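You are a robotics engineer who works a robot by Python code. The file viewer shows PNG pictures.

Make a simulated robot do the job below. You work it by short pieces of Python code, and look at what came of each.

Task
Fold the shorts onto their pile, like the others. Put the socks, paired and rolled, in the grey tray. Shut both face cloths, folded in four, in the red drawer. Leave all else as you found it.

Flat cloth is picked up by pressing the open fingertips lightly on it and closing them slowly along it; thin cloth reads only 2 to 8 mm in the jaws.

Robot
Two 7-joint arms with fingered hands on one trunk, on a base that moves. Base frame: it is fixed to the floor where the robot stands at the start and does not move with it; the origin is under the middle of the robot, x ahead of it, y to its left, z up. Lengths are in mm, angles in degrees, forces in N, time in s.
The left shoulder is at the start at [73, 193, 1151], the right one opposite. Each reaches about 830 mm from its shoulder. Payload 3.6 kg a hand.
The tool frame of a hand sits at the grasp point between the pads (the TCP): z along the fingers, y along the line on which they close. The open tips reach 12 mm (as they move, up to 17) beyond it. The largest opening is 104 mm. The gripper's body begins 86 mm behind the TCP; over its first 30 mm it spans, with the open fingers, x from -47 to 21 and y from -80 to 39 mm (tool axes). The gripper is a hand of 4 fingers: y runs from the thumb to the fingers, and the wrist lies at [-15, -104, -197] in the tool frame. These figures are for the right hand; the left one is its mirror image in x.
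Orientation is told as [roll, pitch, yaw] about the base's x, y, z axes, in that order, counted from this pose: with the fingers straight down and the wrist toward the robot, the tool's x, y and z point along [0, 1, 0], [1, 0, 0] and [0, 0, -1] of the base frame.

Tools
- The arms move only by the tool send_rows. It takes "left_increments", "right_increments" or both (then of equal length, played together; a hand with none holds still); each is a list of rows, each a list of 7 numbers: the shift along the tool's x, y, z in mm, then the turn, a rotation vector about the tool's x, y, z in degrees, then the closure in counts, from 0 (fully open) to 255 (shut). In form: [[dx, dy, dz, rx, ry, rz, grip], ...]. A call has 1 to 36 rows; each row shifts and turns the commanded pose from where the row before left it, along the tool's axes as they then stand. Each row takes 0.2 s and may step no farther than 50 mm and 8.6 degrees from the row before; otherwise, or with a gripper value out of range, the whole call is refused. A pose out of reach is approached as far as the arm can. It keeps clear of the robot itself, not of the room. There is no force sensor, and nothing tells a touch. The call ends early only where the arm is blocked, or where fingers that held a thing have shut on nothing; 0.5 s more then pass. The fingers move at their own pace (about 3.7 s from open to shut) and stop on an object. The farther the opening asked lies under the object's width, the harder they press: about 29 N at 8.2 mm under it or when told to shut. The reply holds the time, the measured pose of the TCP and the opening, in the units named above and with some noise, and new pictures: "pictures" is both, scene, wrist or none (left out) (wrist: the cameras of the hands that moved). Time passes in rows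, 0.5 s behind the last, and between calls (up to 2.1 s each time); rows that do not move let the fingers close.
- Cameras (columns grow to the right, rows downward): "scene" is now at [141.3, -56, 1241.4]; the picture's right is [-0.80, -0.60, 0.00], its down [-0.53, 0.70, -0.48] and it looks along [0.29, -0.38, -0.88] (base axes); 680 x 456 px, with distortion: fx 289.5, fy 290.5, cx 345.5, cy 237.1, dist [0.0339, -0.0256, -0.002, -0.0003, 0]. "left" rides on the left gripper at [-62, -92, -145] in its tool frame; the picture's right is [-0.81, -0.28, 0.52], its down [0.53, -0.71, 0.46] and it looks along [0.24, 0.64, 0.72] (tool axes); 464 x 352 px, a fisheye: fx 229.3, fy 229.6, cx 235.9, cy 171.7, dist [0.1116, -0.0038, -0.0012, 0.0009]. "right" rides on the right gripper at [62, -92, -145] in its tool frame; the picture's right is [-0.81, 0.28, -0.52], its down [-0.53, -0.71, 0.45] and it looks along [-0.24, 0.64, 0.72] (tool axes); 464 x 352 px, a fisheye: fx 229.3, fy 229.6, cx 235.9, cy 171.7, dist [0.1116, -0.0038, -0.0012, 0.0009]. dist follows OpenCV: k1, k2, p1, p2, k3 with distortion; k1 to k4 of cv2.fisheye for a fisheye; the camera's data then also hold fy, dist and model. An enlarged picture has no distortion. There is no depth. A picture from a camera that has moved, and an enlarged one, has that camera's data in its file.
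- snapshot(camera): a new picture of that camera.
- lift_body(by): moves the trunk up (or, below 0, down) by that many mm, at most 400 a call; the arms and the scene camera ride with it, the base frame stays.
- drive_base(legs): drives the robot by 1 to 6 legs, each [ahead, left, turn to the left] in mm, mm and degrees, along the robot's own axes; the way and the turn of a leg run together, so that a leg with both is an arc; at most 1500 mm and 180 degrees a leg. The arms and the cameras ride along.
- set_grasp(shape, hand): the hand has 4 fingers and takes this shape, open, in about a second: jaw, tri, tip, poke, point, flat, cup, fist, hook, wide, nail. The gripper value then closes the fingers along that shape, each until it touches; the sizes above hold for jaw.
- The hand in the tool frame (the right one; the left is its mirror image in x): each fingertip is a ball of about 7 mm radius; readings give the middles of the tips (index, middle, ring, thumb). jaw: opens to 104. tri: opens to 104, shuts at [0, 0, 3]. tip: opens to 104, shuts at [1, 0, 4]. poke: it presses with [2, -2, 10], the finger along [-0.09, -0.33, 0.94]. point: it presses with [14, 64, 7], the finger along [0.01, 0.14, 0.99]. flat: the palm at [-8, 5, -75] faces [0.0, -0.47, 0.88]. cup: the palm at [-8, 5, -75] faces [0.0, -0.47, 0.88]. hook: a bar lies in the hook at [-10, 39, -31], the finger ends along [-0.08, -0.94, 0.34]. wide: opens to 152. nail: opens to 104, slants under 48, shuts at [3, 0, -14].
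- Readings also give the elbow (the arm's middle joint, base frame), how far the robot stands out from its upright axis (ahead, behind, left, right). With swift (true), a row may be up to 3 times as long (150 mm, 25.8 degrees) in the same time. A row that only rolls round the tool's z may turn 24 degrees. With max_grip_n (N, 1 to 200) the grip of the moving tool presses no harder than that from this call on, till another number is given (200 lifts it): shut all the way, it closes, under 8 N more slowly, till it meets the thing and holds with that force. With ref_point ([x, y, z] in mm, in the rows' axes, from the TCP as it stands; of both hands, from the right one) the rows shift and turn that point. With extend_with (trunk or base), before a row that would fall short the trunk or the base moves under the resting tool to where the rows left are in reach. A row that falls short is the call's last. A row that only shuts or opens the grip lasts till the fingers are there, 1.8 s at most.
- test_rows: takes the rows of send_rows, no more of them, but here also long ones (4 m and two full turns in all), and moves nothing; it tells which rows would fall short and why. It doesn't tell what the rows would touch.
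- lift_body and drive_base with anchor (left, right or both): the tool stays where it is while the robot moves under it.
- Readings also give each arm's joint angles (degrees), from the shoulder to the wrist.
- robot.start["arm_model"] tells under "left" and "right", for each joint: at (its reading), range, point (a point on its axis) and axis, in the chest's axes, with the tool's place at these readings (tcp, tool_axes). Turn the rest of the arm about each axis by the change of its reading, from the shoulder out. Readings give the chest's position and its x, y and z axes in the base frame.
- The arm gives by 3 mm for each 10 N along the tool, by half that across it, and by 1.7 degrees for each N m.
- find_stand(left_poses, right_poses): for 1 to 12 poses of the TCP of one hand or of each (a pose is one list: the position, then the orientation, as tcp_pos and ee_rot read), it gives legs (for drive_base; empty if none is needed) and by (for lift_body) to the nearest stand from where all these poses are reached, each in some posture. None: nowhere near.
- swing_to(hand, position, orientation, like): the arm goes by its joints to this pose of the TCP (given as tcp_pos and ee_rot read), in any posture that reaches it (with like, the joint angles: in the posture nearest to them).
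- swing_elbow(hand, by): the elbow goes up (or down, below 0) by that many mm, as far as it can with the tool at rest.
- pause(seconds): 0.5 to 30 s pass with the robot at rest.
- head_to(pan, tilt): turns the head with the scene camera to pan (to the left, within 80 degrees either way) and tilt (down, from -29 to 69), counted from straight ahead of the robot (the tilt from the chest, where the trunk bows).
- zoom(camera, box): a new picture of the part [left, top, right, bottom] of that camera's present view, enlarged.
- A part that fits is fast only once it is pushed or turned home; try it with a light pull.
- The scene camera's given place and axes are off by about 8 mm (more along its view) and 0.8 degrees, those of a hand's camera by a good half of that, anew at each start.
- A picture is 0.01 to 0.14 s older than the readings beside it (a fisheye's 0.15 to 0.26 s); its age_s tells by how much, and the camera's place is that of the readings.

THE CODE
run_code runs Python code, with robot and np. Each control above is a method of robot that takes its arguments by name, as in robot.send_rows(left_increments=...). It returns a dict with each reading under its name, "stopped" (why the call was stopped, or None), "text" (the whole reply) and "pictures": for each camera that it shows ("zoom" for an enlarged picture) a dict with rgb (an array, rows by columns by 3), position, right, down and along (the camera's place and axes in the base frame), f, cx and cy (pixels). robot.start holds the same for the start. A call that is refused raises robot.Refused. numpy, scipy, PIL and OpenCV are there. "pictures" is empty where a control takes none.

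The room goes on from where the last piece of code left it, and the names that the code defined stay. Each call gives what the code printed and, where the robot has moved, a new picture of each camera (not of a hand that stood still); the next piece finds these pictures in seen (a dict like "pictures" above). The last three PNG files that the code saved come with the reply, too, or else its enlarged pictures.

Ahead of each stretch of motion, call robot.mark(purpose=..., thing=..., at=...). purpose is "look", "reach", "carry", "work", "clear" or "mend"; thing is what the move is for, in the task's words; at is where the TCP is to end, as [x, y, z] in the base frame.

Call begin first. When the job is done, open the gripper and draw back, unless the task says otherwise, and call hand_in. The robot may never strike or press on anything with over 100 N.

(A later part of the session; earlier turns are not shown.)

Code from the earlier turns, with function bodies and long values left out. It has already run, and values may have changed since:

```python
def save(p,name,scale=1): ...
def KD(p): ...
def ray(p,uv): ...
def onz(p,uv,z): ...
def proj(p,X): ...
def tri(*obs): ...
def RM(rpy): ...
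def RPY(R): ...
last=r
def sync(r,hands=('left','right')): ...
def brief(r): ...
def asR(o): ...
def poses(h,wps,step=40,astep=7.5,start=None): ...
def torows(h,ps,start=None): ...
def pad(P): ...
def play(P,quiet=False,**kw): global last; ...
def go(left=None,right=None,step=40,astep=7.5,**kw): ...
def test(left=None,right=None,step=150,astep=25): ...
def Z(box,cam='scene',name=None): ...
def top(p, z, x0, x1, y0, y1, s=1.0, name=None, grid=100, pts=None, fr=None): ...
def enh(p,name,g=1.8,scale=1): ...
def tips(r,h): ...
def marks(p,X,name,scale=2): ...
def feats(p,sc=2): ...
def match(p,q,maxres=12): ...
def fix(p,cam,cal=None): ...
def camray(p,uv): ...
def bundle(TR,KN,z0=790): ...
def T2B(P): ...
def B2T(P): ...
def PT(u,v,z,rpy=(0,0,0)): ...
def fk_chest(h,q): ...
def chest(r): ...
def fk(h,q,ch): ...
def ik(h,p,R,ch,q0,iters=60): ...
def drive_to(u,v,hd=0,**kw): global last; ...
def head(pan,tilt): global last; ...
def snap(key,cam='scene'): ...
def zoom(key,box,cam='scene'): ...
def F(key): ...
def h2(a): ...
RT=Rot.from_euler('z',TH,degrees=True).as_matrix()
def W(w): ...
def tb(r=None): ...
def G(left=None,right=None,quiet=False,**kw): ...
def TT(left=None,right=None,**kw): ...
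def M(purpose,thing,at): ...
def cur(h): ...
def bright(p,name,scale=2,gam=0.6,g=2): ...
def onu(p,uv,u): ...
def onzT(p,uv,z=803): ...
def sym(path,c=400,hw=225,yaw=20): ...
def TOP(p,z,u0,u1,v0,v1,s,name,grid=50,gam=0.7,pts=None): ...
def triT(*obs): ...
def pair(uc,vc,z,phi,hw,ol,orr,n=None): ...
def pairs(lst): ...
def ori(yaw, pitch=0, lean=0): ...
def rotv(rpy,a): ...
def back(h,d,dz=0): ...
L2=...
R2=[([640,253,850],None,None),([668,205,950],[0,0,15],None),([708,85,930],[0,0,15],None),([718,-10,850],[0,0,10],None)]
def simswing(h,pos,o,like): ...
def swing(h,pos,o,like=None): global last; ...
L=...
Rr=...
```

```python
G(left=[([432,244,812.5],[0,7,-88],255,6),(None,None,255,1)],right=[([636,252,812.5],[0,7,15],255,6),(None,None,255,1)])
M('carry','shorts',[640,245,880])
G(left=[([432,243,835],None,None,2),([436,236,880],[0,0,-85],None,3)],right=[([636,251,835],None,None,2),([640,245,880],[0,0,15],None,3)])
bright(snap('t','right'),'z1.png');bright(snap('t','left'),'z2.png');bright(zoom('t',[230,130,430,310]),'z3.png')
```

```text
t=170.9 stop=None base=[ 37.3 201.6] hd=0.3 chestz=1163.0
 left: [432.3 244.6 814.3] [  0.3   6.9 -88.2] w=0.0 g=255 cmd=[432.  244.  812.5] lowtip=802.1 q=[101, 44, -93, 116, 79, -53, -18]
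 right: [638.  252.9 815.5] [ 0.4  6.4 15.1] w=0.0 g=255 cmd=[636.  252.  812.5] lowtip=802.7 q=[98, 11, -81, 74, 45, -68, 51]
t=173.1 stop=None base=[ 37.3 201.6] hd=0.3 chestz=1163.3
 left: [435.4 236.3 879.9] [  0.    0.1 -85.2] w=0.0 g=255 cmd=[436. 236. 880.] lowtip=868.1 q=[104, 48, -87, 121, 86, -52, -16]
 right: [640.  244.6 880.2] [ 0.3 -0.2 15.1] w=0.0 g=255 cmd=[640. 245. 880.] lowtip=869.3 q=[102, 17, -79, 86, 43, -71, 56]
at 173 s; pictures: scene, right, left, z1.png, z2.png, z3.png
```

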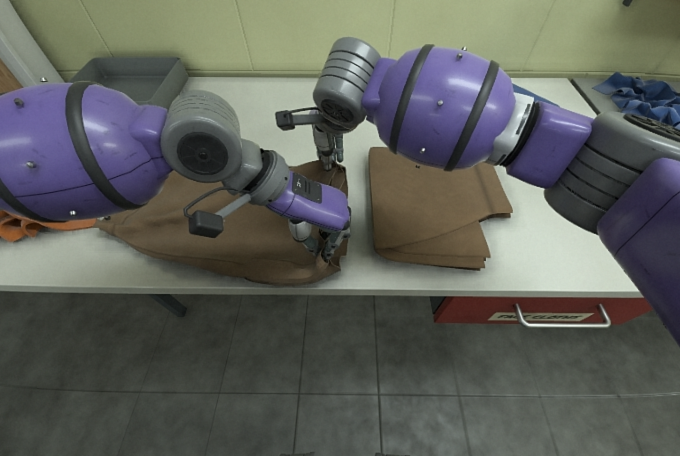

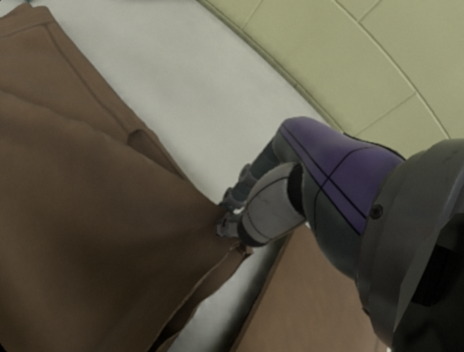

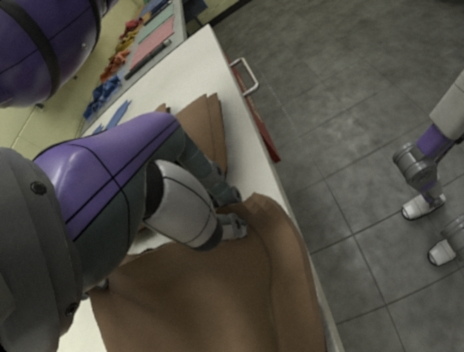

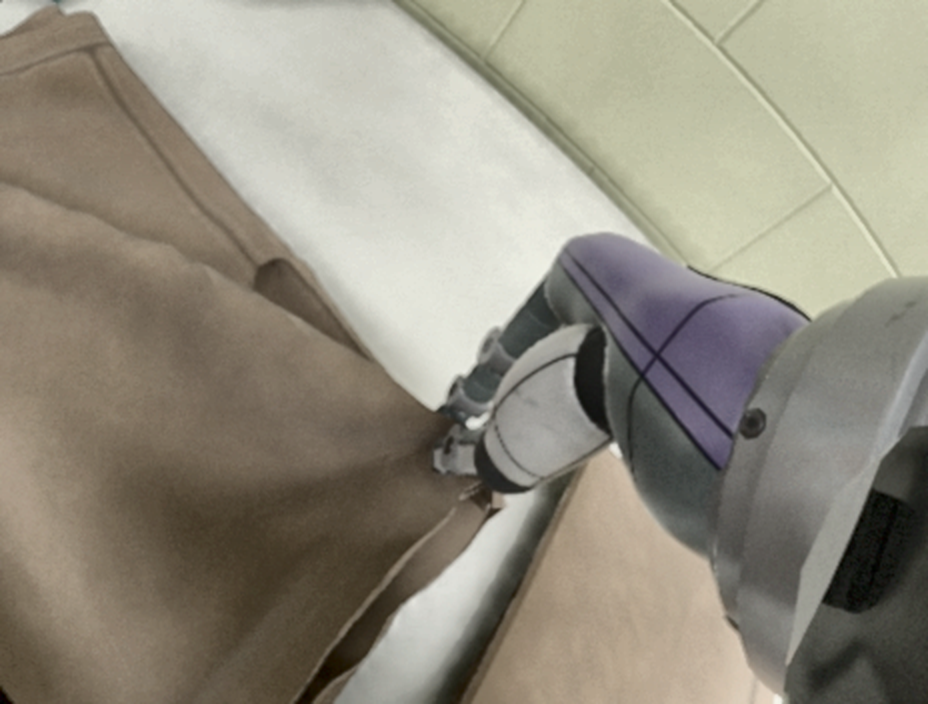

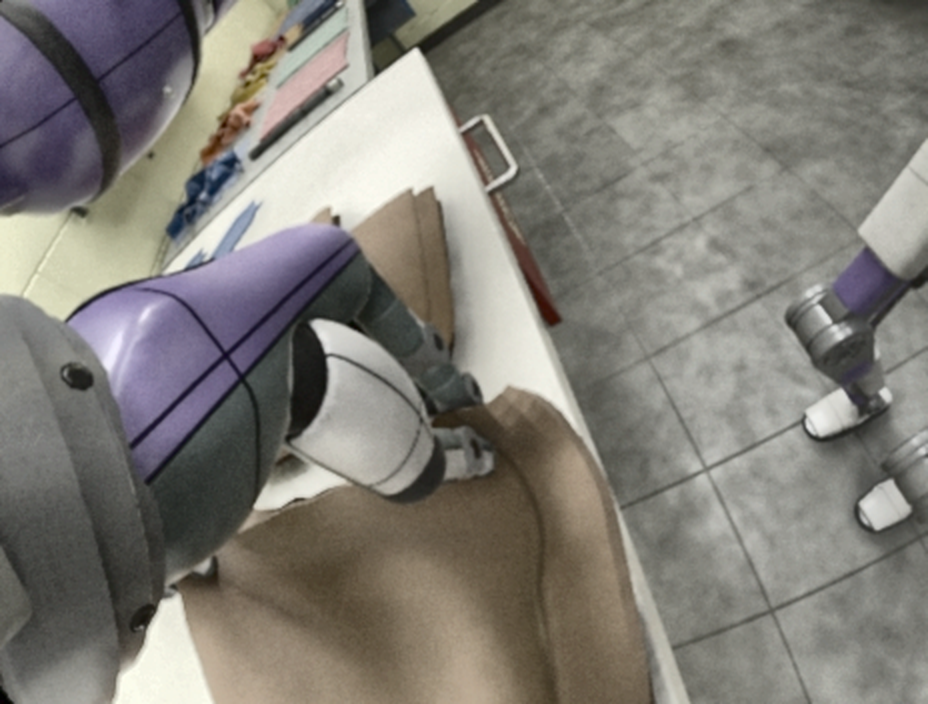

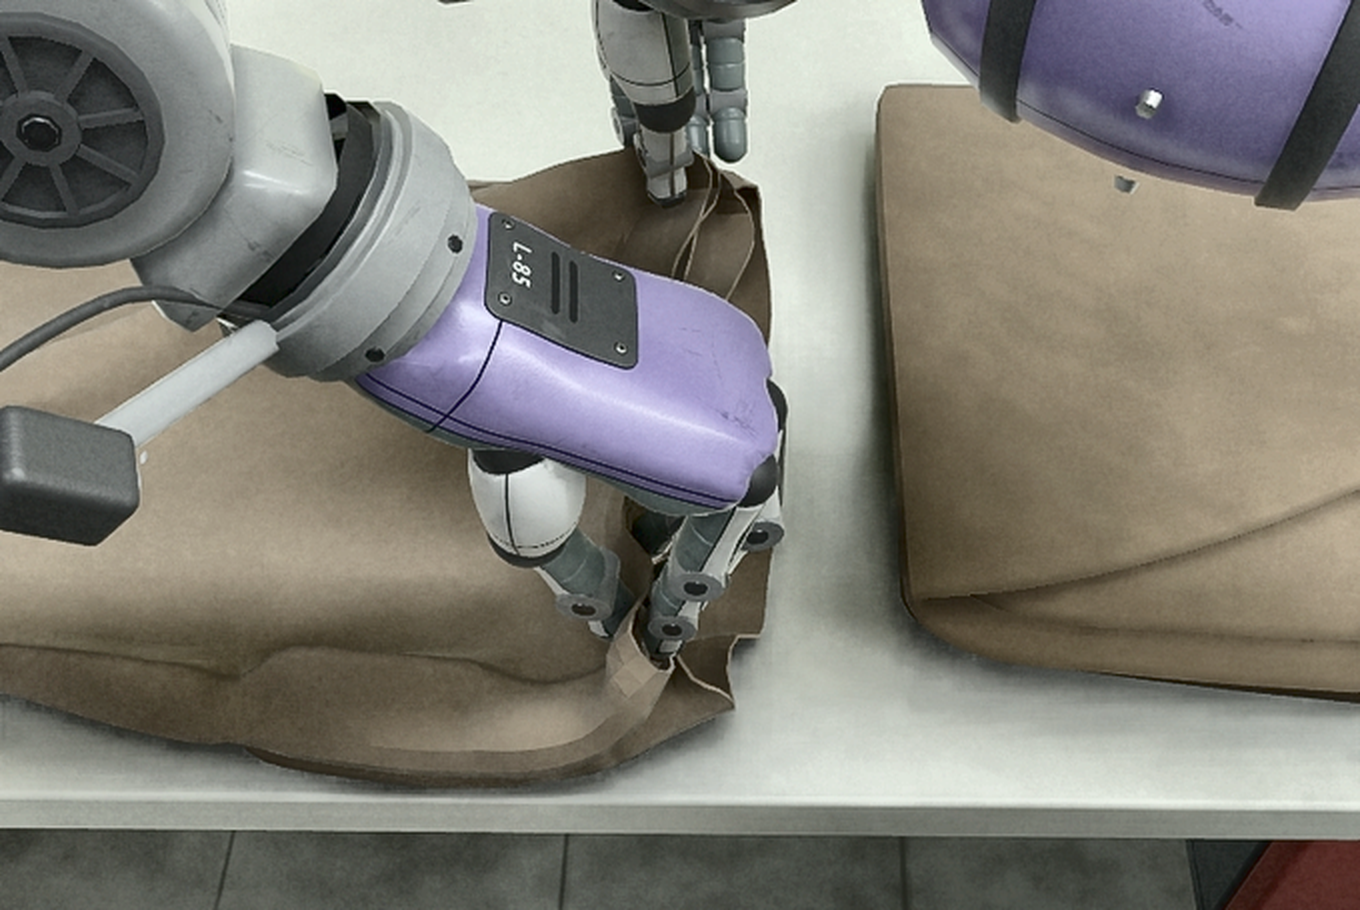

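```python
L=[([465,185,965],[0,0,-82],None,5),([505,85,965],[0,0,-78],None,5),([520,5,910],[0,0,-78],None,5)]
Rr=[([671,190,965],[0,0,15],None,5),([712,88,965],[0,0,12],None,5),([727,6,910],[0,0,10],None,5)]
t=TT(left=L+[([520,-15,852],None,None)],right=Rr+[([727,-12,852],None,None)])
if 'every row' in t['text']:
    M('carry','shorts',[727,-12,852])
    G(left=L,right=Rr)
    bright(snap('t','right'),'z1.png');bright(snap('t','left'),'z2.png');bright(snap('t'),'z3.png')
```

```text
every row is in reach
t=176.8 stop=None base=[ 37.3 201.6] hd=0.3 chestz=1163.6
 left: [519.6   4.9 911.8] [ -0.3   0.  -78.2] w=0.0 g=255 cmd=[520.   5. 910.] lowtip=899.9 q=[111, 3, -88, 80, 83, -53, -2]
 right: [726.9   4.8 909.6] [ 0.5 -0.1 10.2] w=0.0 g=255 cmd=[727.   6. 910.] lowtip=898.8 q=[103, 37, -70, 72, 60, -60, 25]
at 177 s; pictures: scene, right, left, z1.png, z2.png, z3.png
```

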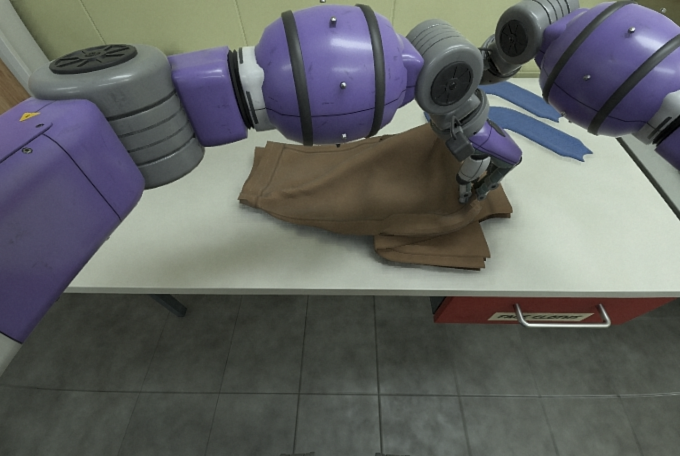

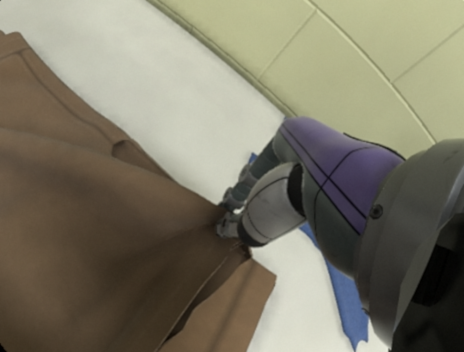

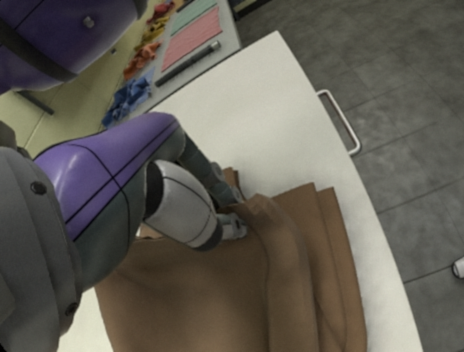

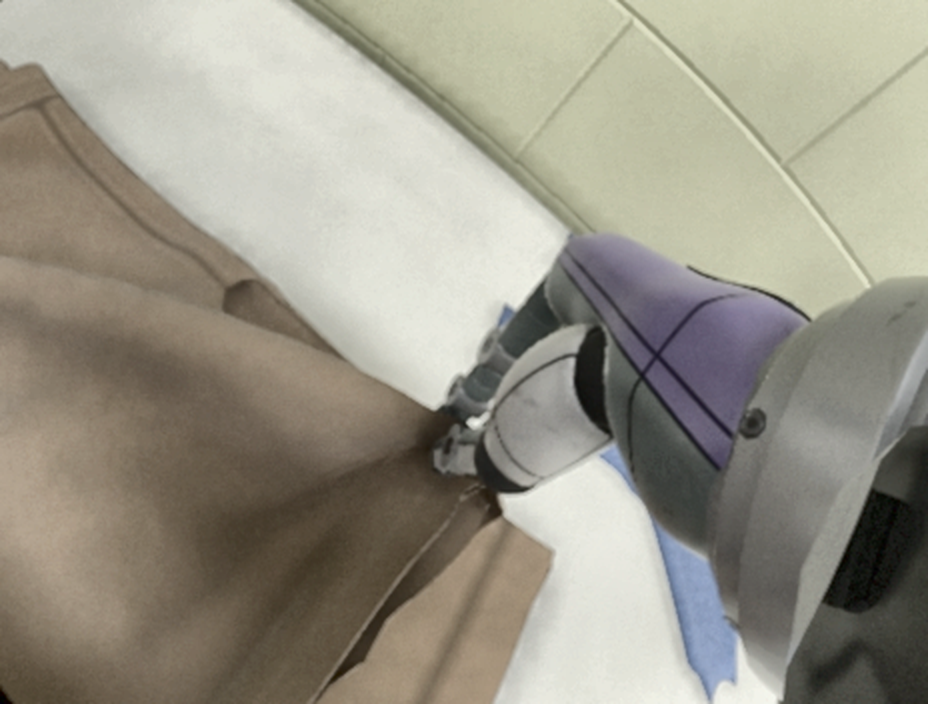

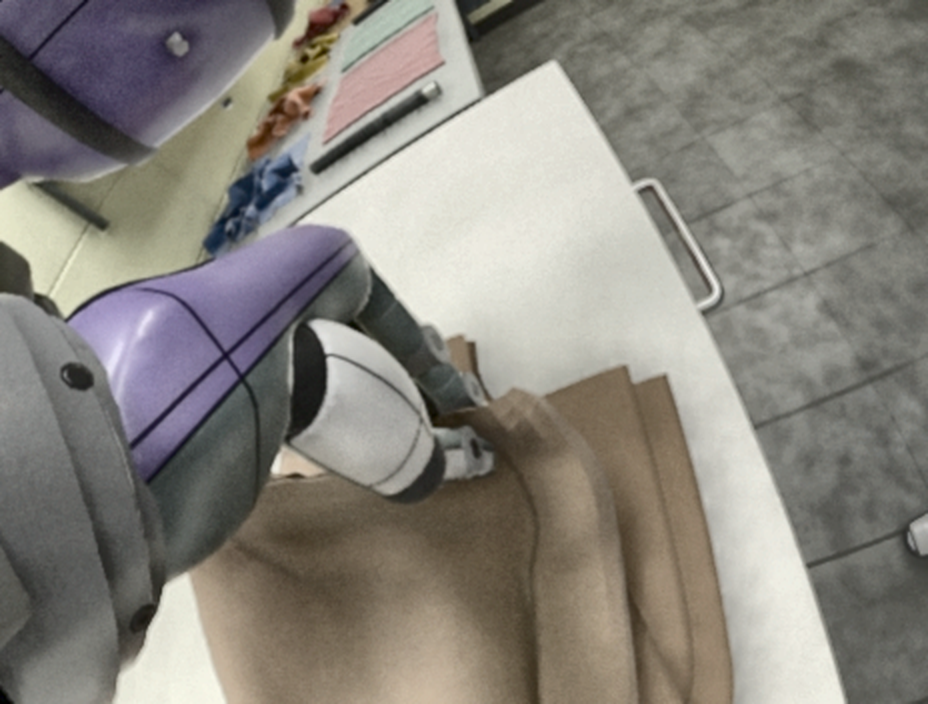

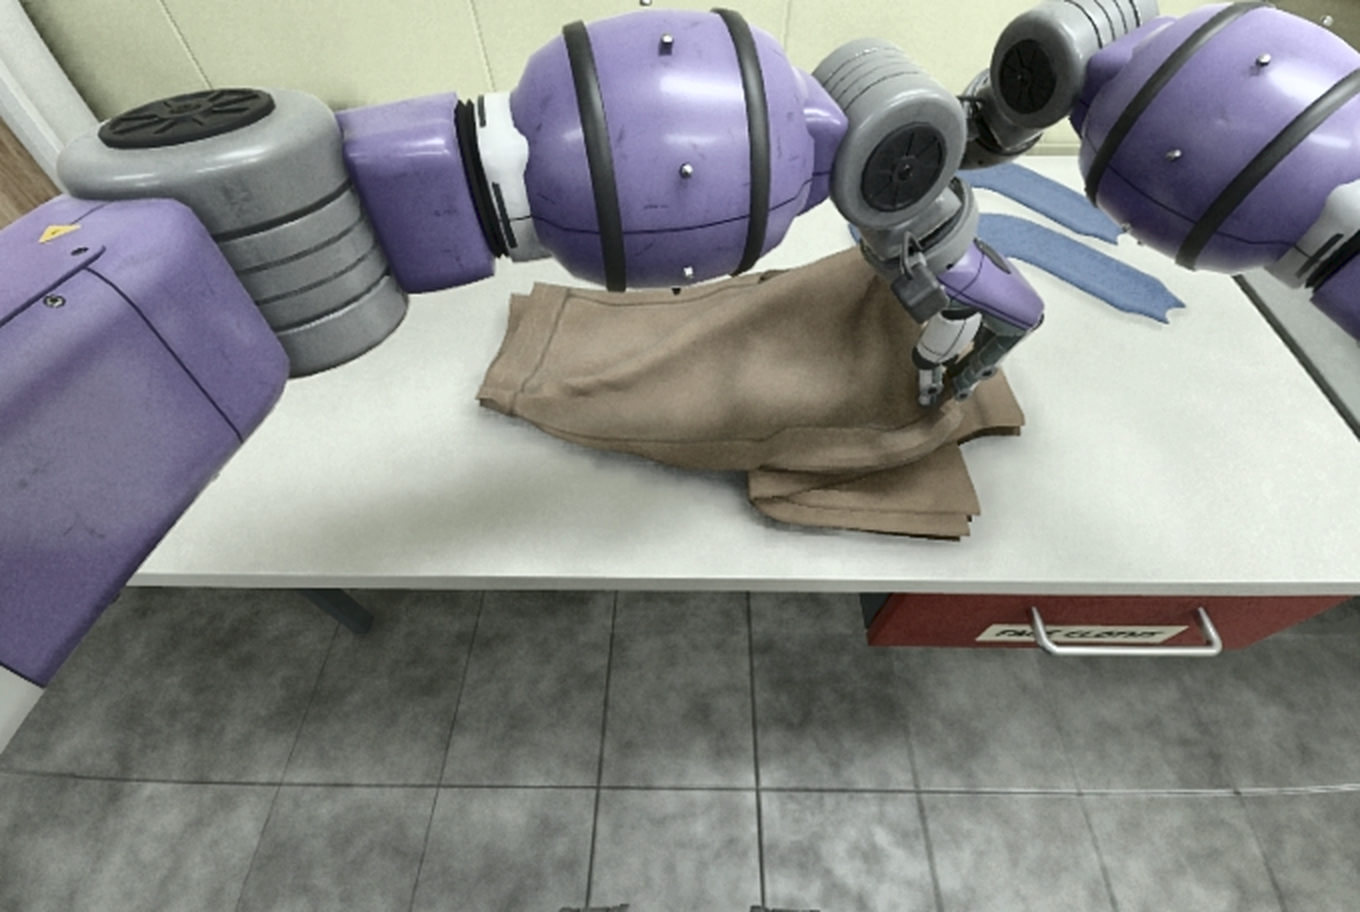

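```python
p=F('t')
for uv in [(512,294),(535,282),(478,400),(760,272),(750,470)]: print(uv,onzT(p,h2(uv),812))
print(onzT(p,h2((750,470)),835))
```

```text
(512, 294) [766.7 420.5 812. ]
(535, 282) [789.4 396.9 812. ]
(478, 400) [599.6 424.2 812. ]
(760, 272) [812.  124.1 812. ]
(750, 470) [515.5 149.3 812. ]
[499.2 151.9 835. ]
at 177 s; pictures: none, as the robot has not moved
```

```python
L=[([492,2,890],[0,0,-80],None,3),([494,-5,853],[0,0,-82],None,3)]
Rr=[([700,4,890],[0,0,12],None,3),([703,-2,853],[0,0,12],None,3)]
G(left=L,right=Rr)
M('clear','shorts',[720,-20,960])
G(left=[(None,None,180),([494,-8,900],None,165,3),([480,200,980],[0,0,-70],157,6),([500,480,980],[0,0,-60],157,7)],right=[(None,None,180),([706,-2,900],None,165,3),([690,-120,990],[0,0,15],157,6),([660,-200,1000],[0,0,20],157,7)])
bright(zoom('s1',[210,110,530,290]),'z1.png')
TOP(F('s1'),830,420,830,-150,460,2,'z2.png')
```

```text
t=178.5 stop=None base=[ 37.3 201.6] hd=0.3 chestz=1163.6
 left: [494.6  -4.7 854.9] [ -0.1   0.  -82. ] w=0.0 g=255 cmd=[494.  -5. 853.] lowtip=843.1 q=[105, 2, -91, 80, 79, -49, -4]
 right: [704.1  -2.  853.8] [ 0.5  0.  11.9] w=0.0 g=255 cmd=[703.  -2. 853.] lowtip=843.0 q=[96, 41, -71, 76, 58, -55, 26]
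t=183.2 stop=None base=[ 37.3 201.6] hd=0.3 chestz=1162.1
 left: [499.7 480.8 979.5] [  0.2  -0.1 -59.9] w=39.7 g=157 cmd=[500. 480. 980.] lowtip=968.4 q=[112, 79, -77, 109, 110, -64, -34]
 right: [ 660.9 -201.4  998.5] [ 0.3 -0.2 19.9] w=40.0 g=157 cmd=[ 660. -200. 1000.] lowtip=987.3 q=[106, 60, -59, 69, 86, -69, -15]
at 183 s; pictures: scene, right, left, z1.png, z2.png
```

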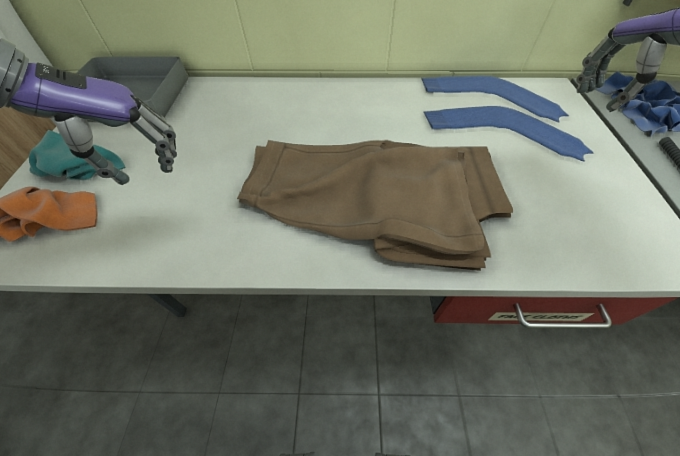

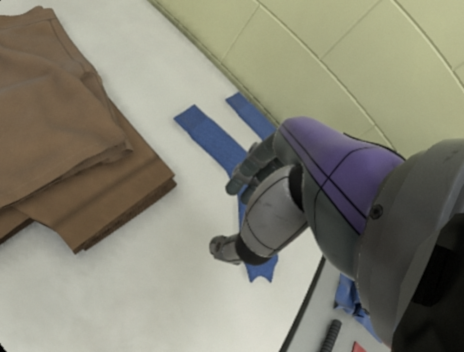

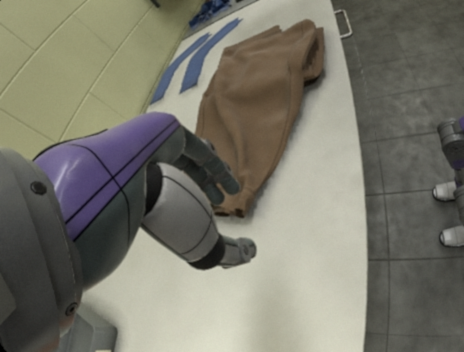

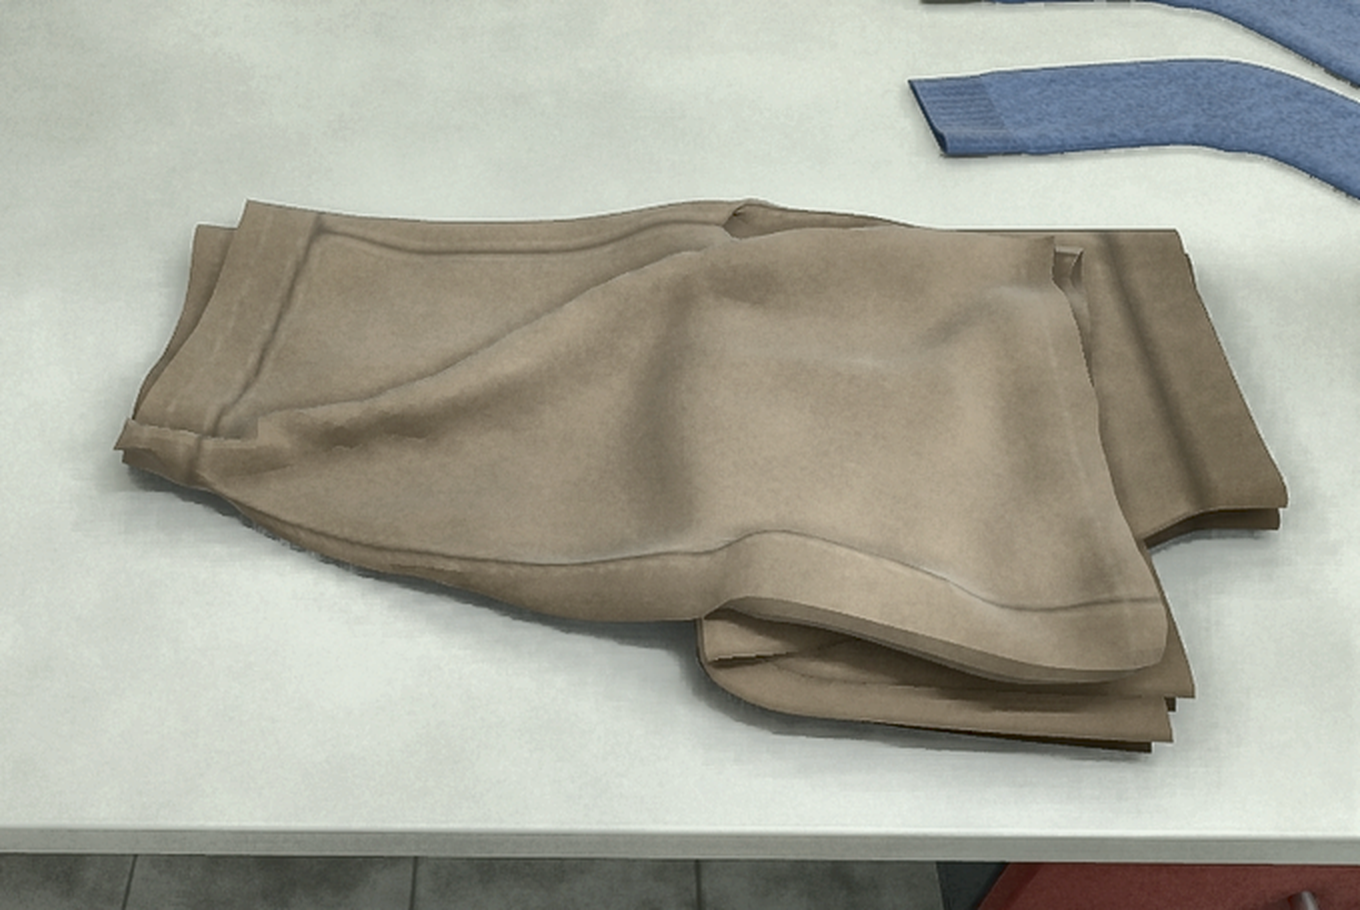

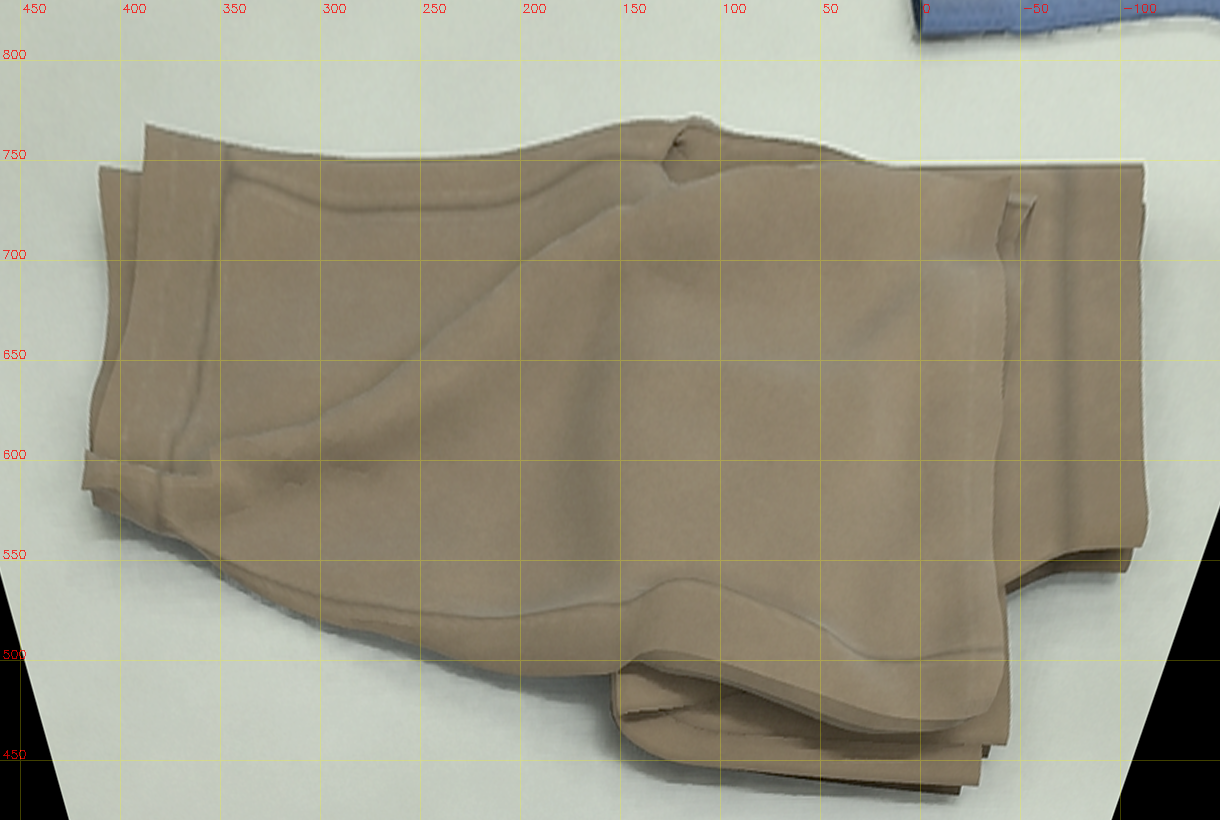

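```python
M('reach','shorts',[752,408,900])
drive_to(172,280)
head(0,62)
bright(snap('t'),'a.png')
TOP(zoom('s1',[230,130,400,290]),810,540,830,300,470,4,'z2.png',grid=20)
bright(F('s1'),'z1.png')
```

```text
t=185.0 stopped=None base=[215.0, 244.6, -10.4] chest=[272.2, 233.6, 1162.0] trunk=[-386.0, 150.0]
 left: [723.6, 433.8, 979.4] [-0.1, -0.1, -70.4] w=39.7 q=[111.7, 78.7, -76.8, 108.7, 110.3, -64.1, -33.9] elb=[464.0, 700.0, 1147.0] | cmd [723.6 433.8 979.4]
 right: [758.2, -265.8, 997.5] [0.3, -0.1, 9.4] w=40.0 q=[106.0, 60.3, -59.4, 68.8, 86.3, -69.2, -15.1] elb=[381.0, -245.0, 1126.0] | cmd [ 758.2 -265.8  997.5]
base in T [168.8 278.5] -0.3000000000000007
at 186 s; pictures: scene, right, left, a.png, z2.png, z1.png
```

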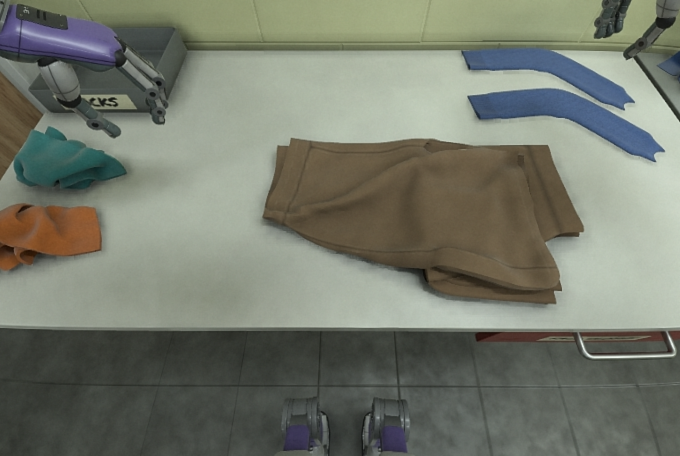

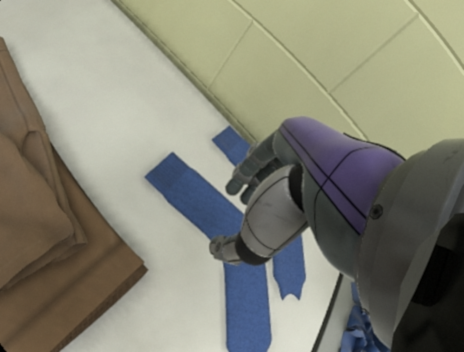

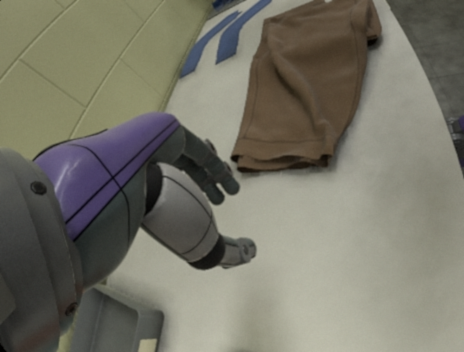

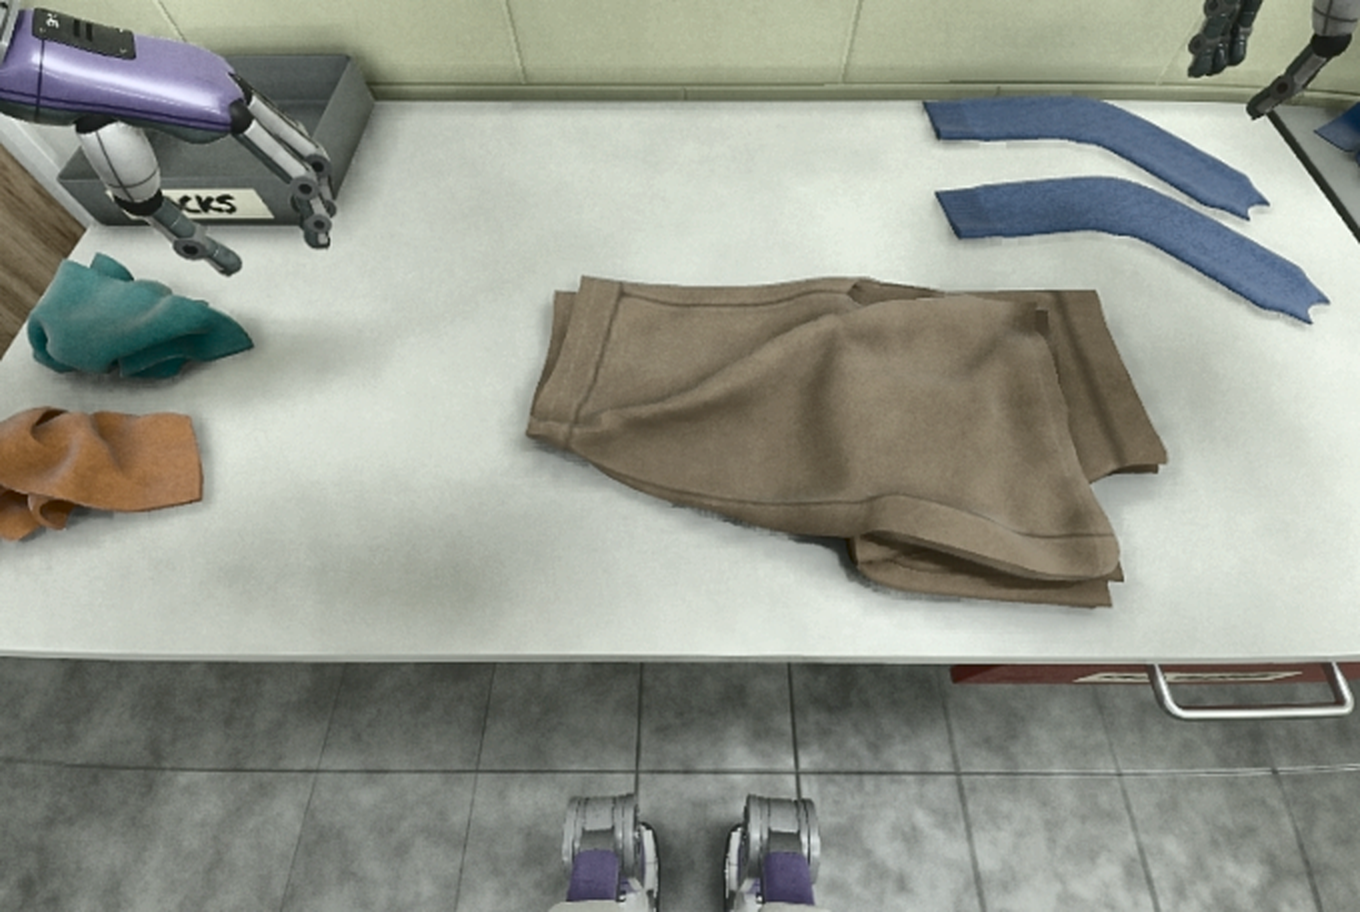

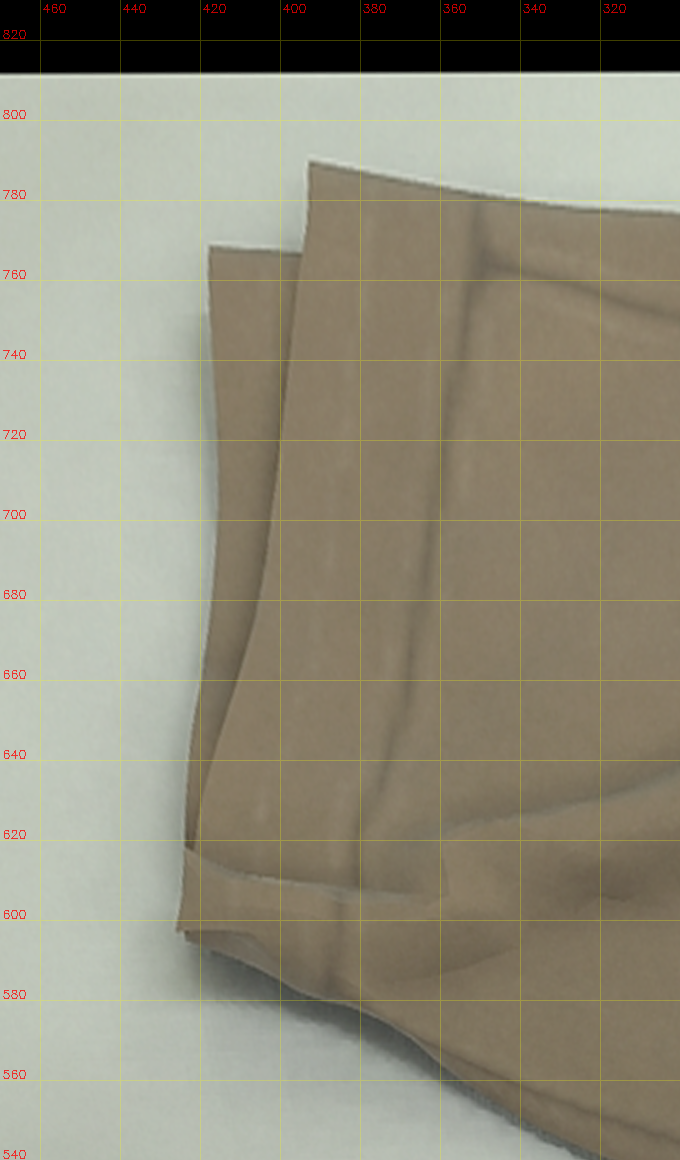

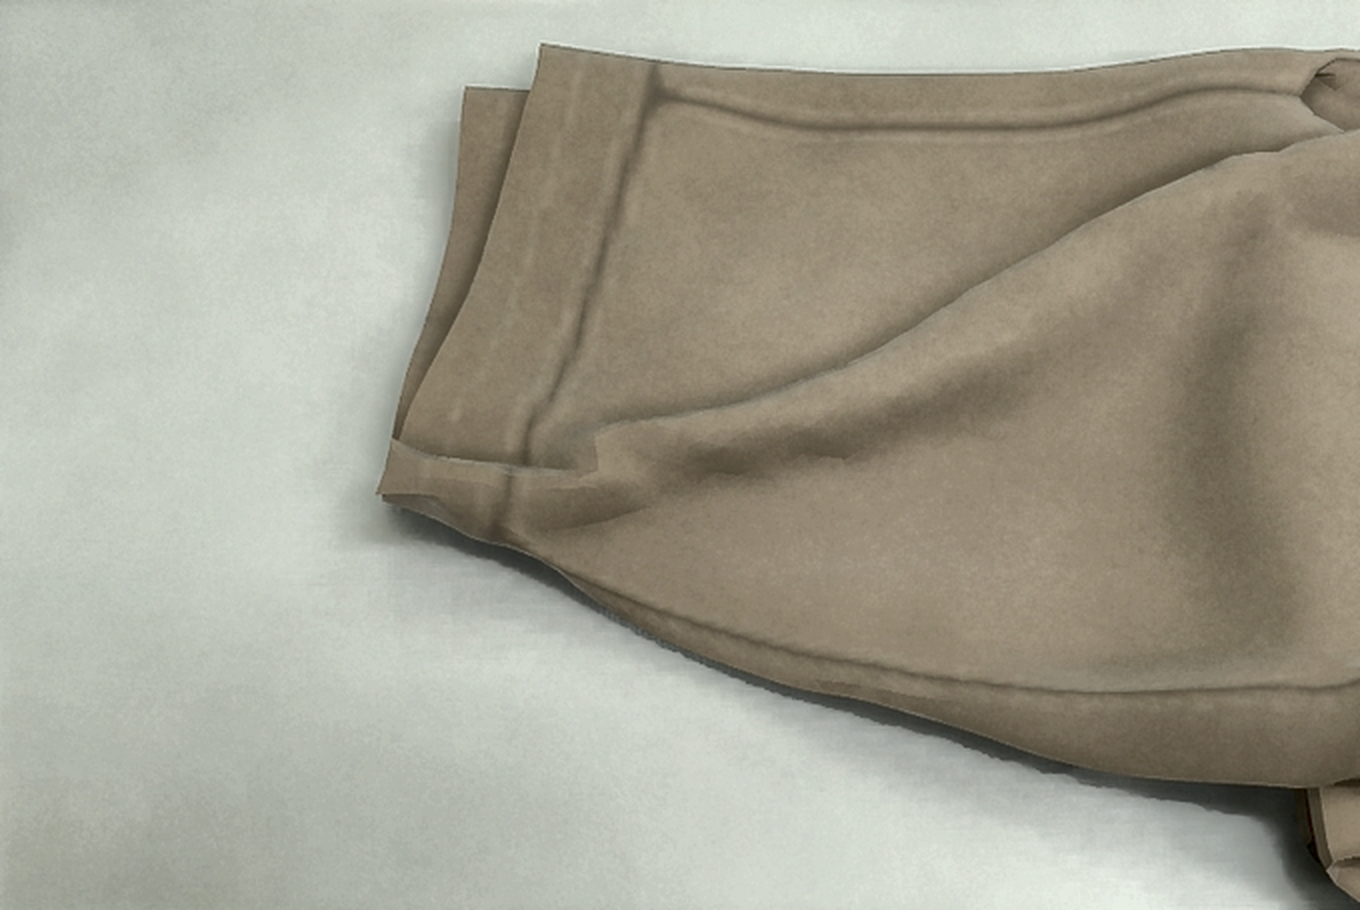

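```python
bright(zoom('s2',[220,110,350,190],'left'),'z1.png')
```

```text
at 186 s; pictures: z1.png
```

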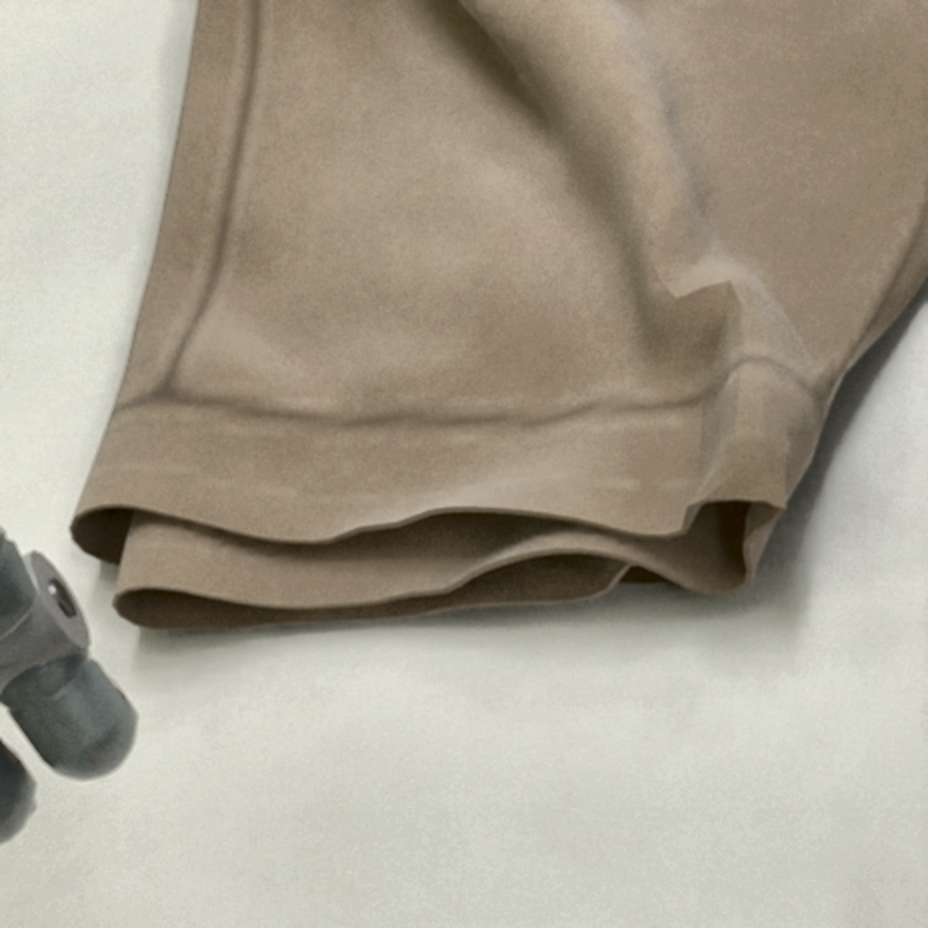

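```python
p=F('s2')
for uv,z in [((622,570),810),((590,598),803),((660,582),802),((745,585),803),((140,627),803),((115,600),810),((75,530),812)]: print(uv,onzT(p,h2(uv),z))
L=[([752,415,900],[0,-3,-78],140,9),([752,408,850],[0,-4,-80],140,3),([752,408,826],None,None,2),([752,408,812.5],None,None,2)]
Rr=[([620,250,980],[0,0,70],150,5),([630,405,900],[0,3,90],150,4),([630,416,850],[0,3,90],150,3),([630,416,826],None,None,2),([630,416,812.5],None,None,2)]
t=TT(left=L+[([752,392,812.5],[0,-7,-80],None),([748,340,960],[0,0,-78],None),([742,262,1035],[0,0,-72],None)],right=Rr+[([630,404,812.5],[0,7,90],None),([626,350,965],[0,0,88],None),([620,270,1042],[0,0,85],None)])
```

```text
(622, 570) [622.9 416.1 810. ]
(590, 598) [632.2 418.6 803. ]
(660, 582) [616.3 415.9 802. ]
(745, 585) [597.5 420.  803. ]
(140, 627) [759.1 410.6 803. ]
(115, 600) [764.3 404.8 810. ]
(75, 530) [781.7 379.9 812. ]
every row is in reach
at 186 s; pictures: scene
```

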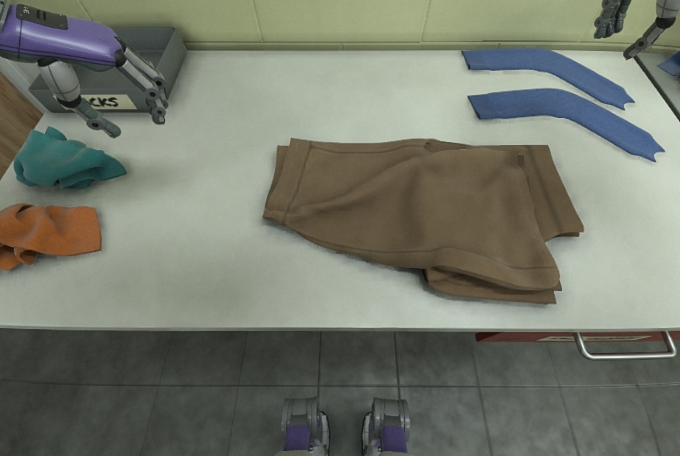

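```python
L=[([750,415,900],[0,-3,-78],140,9),([750,406,850],[0,-4,-80],140,3),([750,406,826],None,None,2),([750,406,812.5],None,None,2)]
Rr=[([620,250,980],[0,0,70],150,5),([632,405,900],[0,3,90],150,4),([632,414,850],[0,3,90],150,3),([632,414,826],None,None,2),([632,414,812.5],None,None,2)]
M('reach','shorts',[750,406,812.5])
G(left=L,right=Rr)
bright(zoom('t',[130,110,320,290],'right'),'z1.png',1.5);bright(zoom('t',[140,110,330,290],'left'),'z2.png',1.5)
print(B2T(tips(last,'left')),B2T(tips(last,'right')))
```

```text
t=190.5 stop=None base=[169.1 278.7] hd=-0.3 chestz=1162.4
 left: [750.3 405.  815.1] [  0.1  -4.5 -80.1] w=46.4 g=140 cmd=[750.  406.  812.5] lowtip=802.1 q=[96, 39, -79, 70, 111, -57, -64]
 right: [631.3 414.8 814.6] [ 0.1  3.1 90. ] w=43.5 g=150 cmd=[632.  414.  812.5] lowtip=801.9 q=[93, 10, -79, 83, 76, -61, -23]
[[749.3 374.2 813. ]
 [766.6 375.7 813.6]
 [781.5 378.7 817.9]
 [745.4 434.8 809.1]] [[625.1 442.7 809. ]
 [641.9 443.5 808.9]
 [658.5 444.  812.8]
 [631.8 384.3 812.5]]
at 190 s; pictures: scene, right, left, z1.png, z2.png
```

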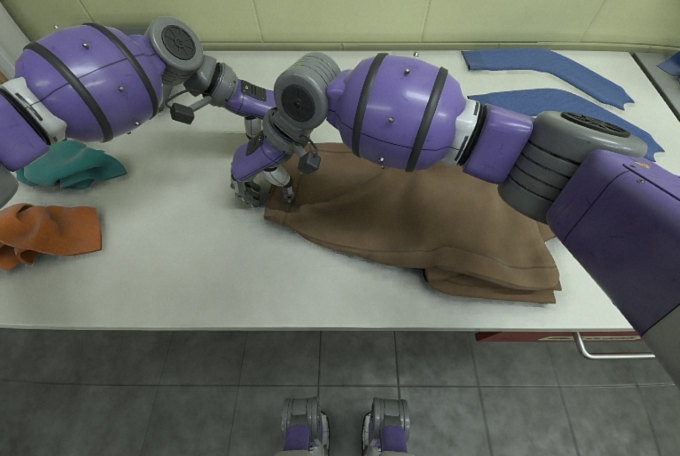

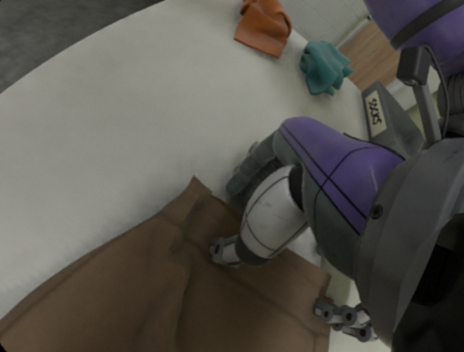

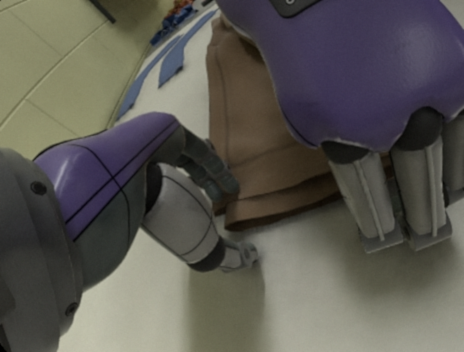

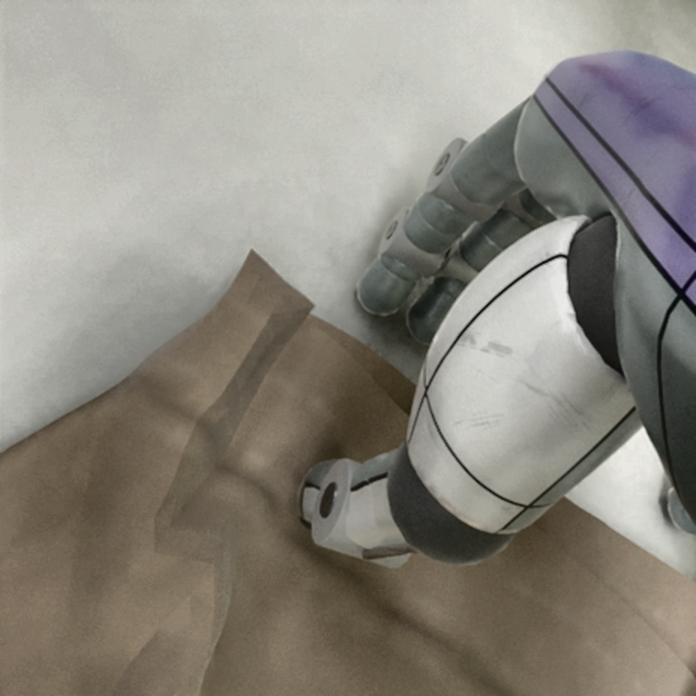

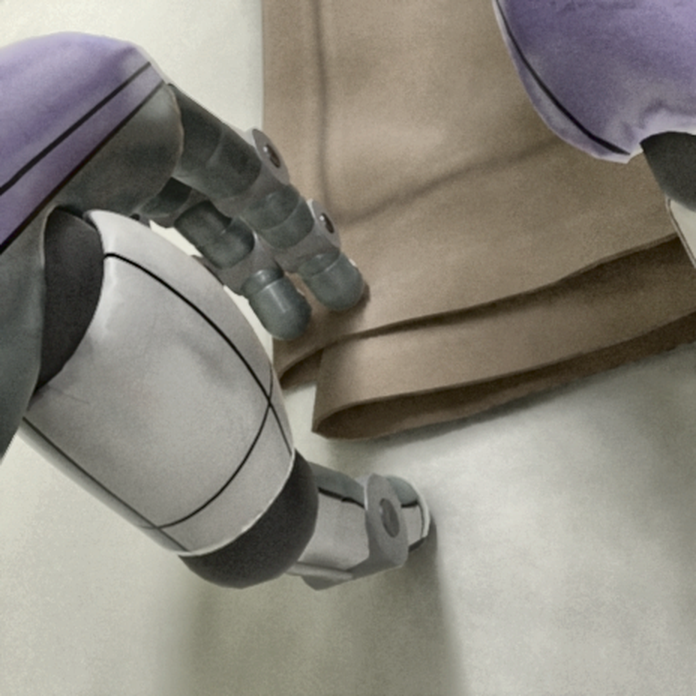

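```python
G(left=[([753,386,812.5],[0,-8,-80],255,7),(None,None,255,1)],right=[([632,399,812.5],[0,7,90],255,7),(None,None,255,1)])
M('work','shorts',[742,262,1030])
G(left=[([753,385,835],None,None,2),([751,372,900],[0,0,-80],None,3),([747,330,975],[0,0,-78],None,3),([742,262,1035],[0,0,-72],None,3)],
  right=[([632,398,835],None,None,2),([630,384,900],[0,0,90],None,3),([625,340,980],[0,0,88],None,3),([619,270,1043],[0,0,85],None,3)])
bright(snap('t','right'),'z1.png');bright(snap('t','left'),'z2.png');bright(snap('t'),'z3.png')
```

```text
t=192.6 stop=None base=[169.1 278.8] hd=-0.3 chestz=1162.0
 left: [753.1 384.7 816.4] [  0.3  -8.4 -80.1] w=0.0 g=255 cmd=[753.  386.  812.5] lowtip=804.0 q=[95, 38, -76, 70, 113, -55, -65]
 right: [631.8 400.3 815.4] [-0.1  6.7 90.1] w=0.3 g=255 cmd=[632.  399.  812.5] lowtip=803.7 q=[95, 11, -81, 84, 76, -63, -21]
t=195.4 stop=None base=[169.1 278.8] hd=-0.3 chestz=1162.1
 left: [ 741.7  261.6 1035.2] [  0.   -0.1 -72.1] w=0.0 g=255 cmd=[ 742.  262. 1035.] lowtip=1023.5 q=[124, 26, -82, 80, 104, -65, -19]
 right: [ 618.9  270.7 1043. ] [ 0.2 -0.1 85.1] w=0.0 g=255 cmd=[ 619.  270. 1043.] lowtip=1030.9 q=[109, 35, -61, 108, 98, -79, -13]
at 196 s; pictures: scene, right, left, z1.png, z2.png, z3.png
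```

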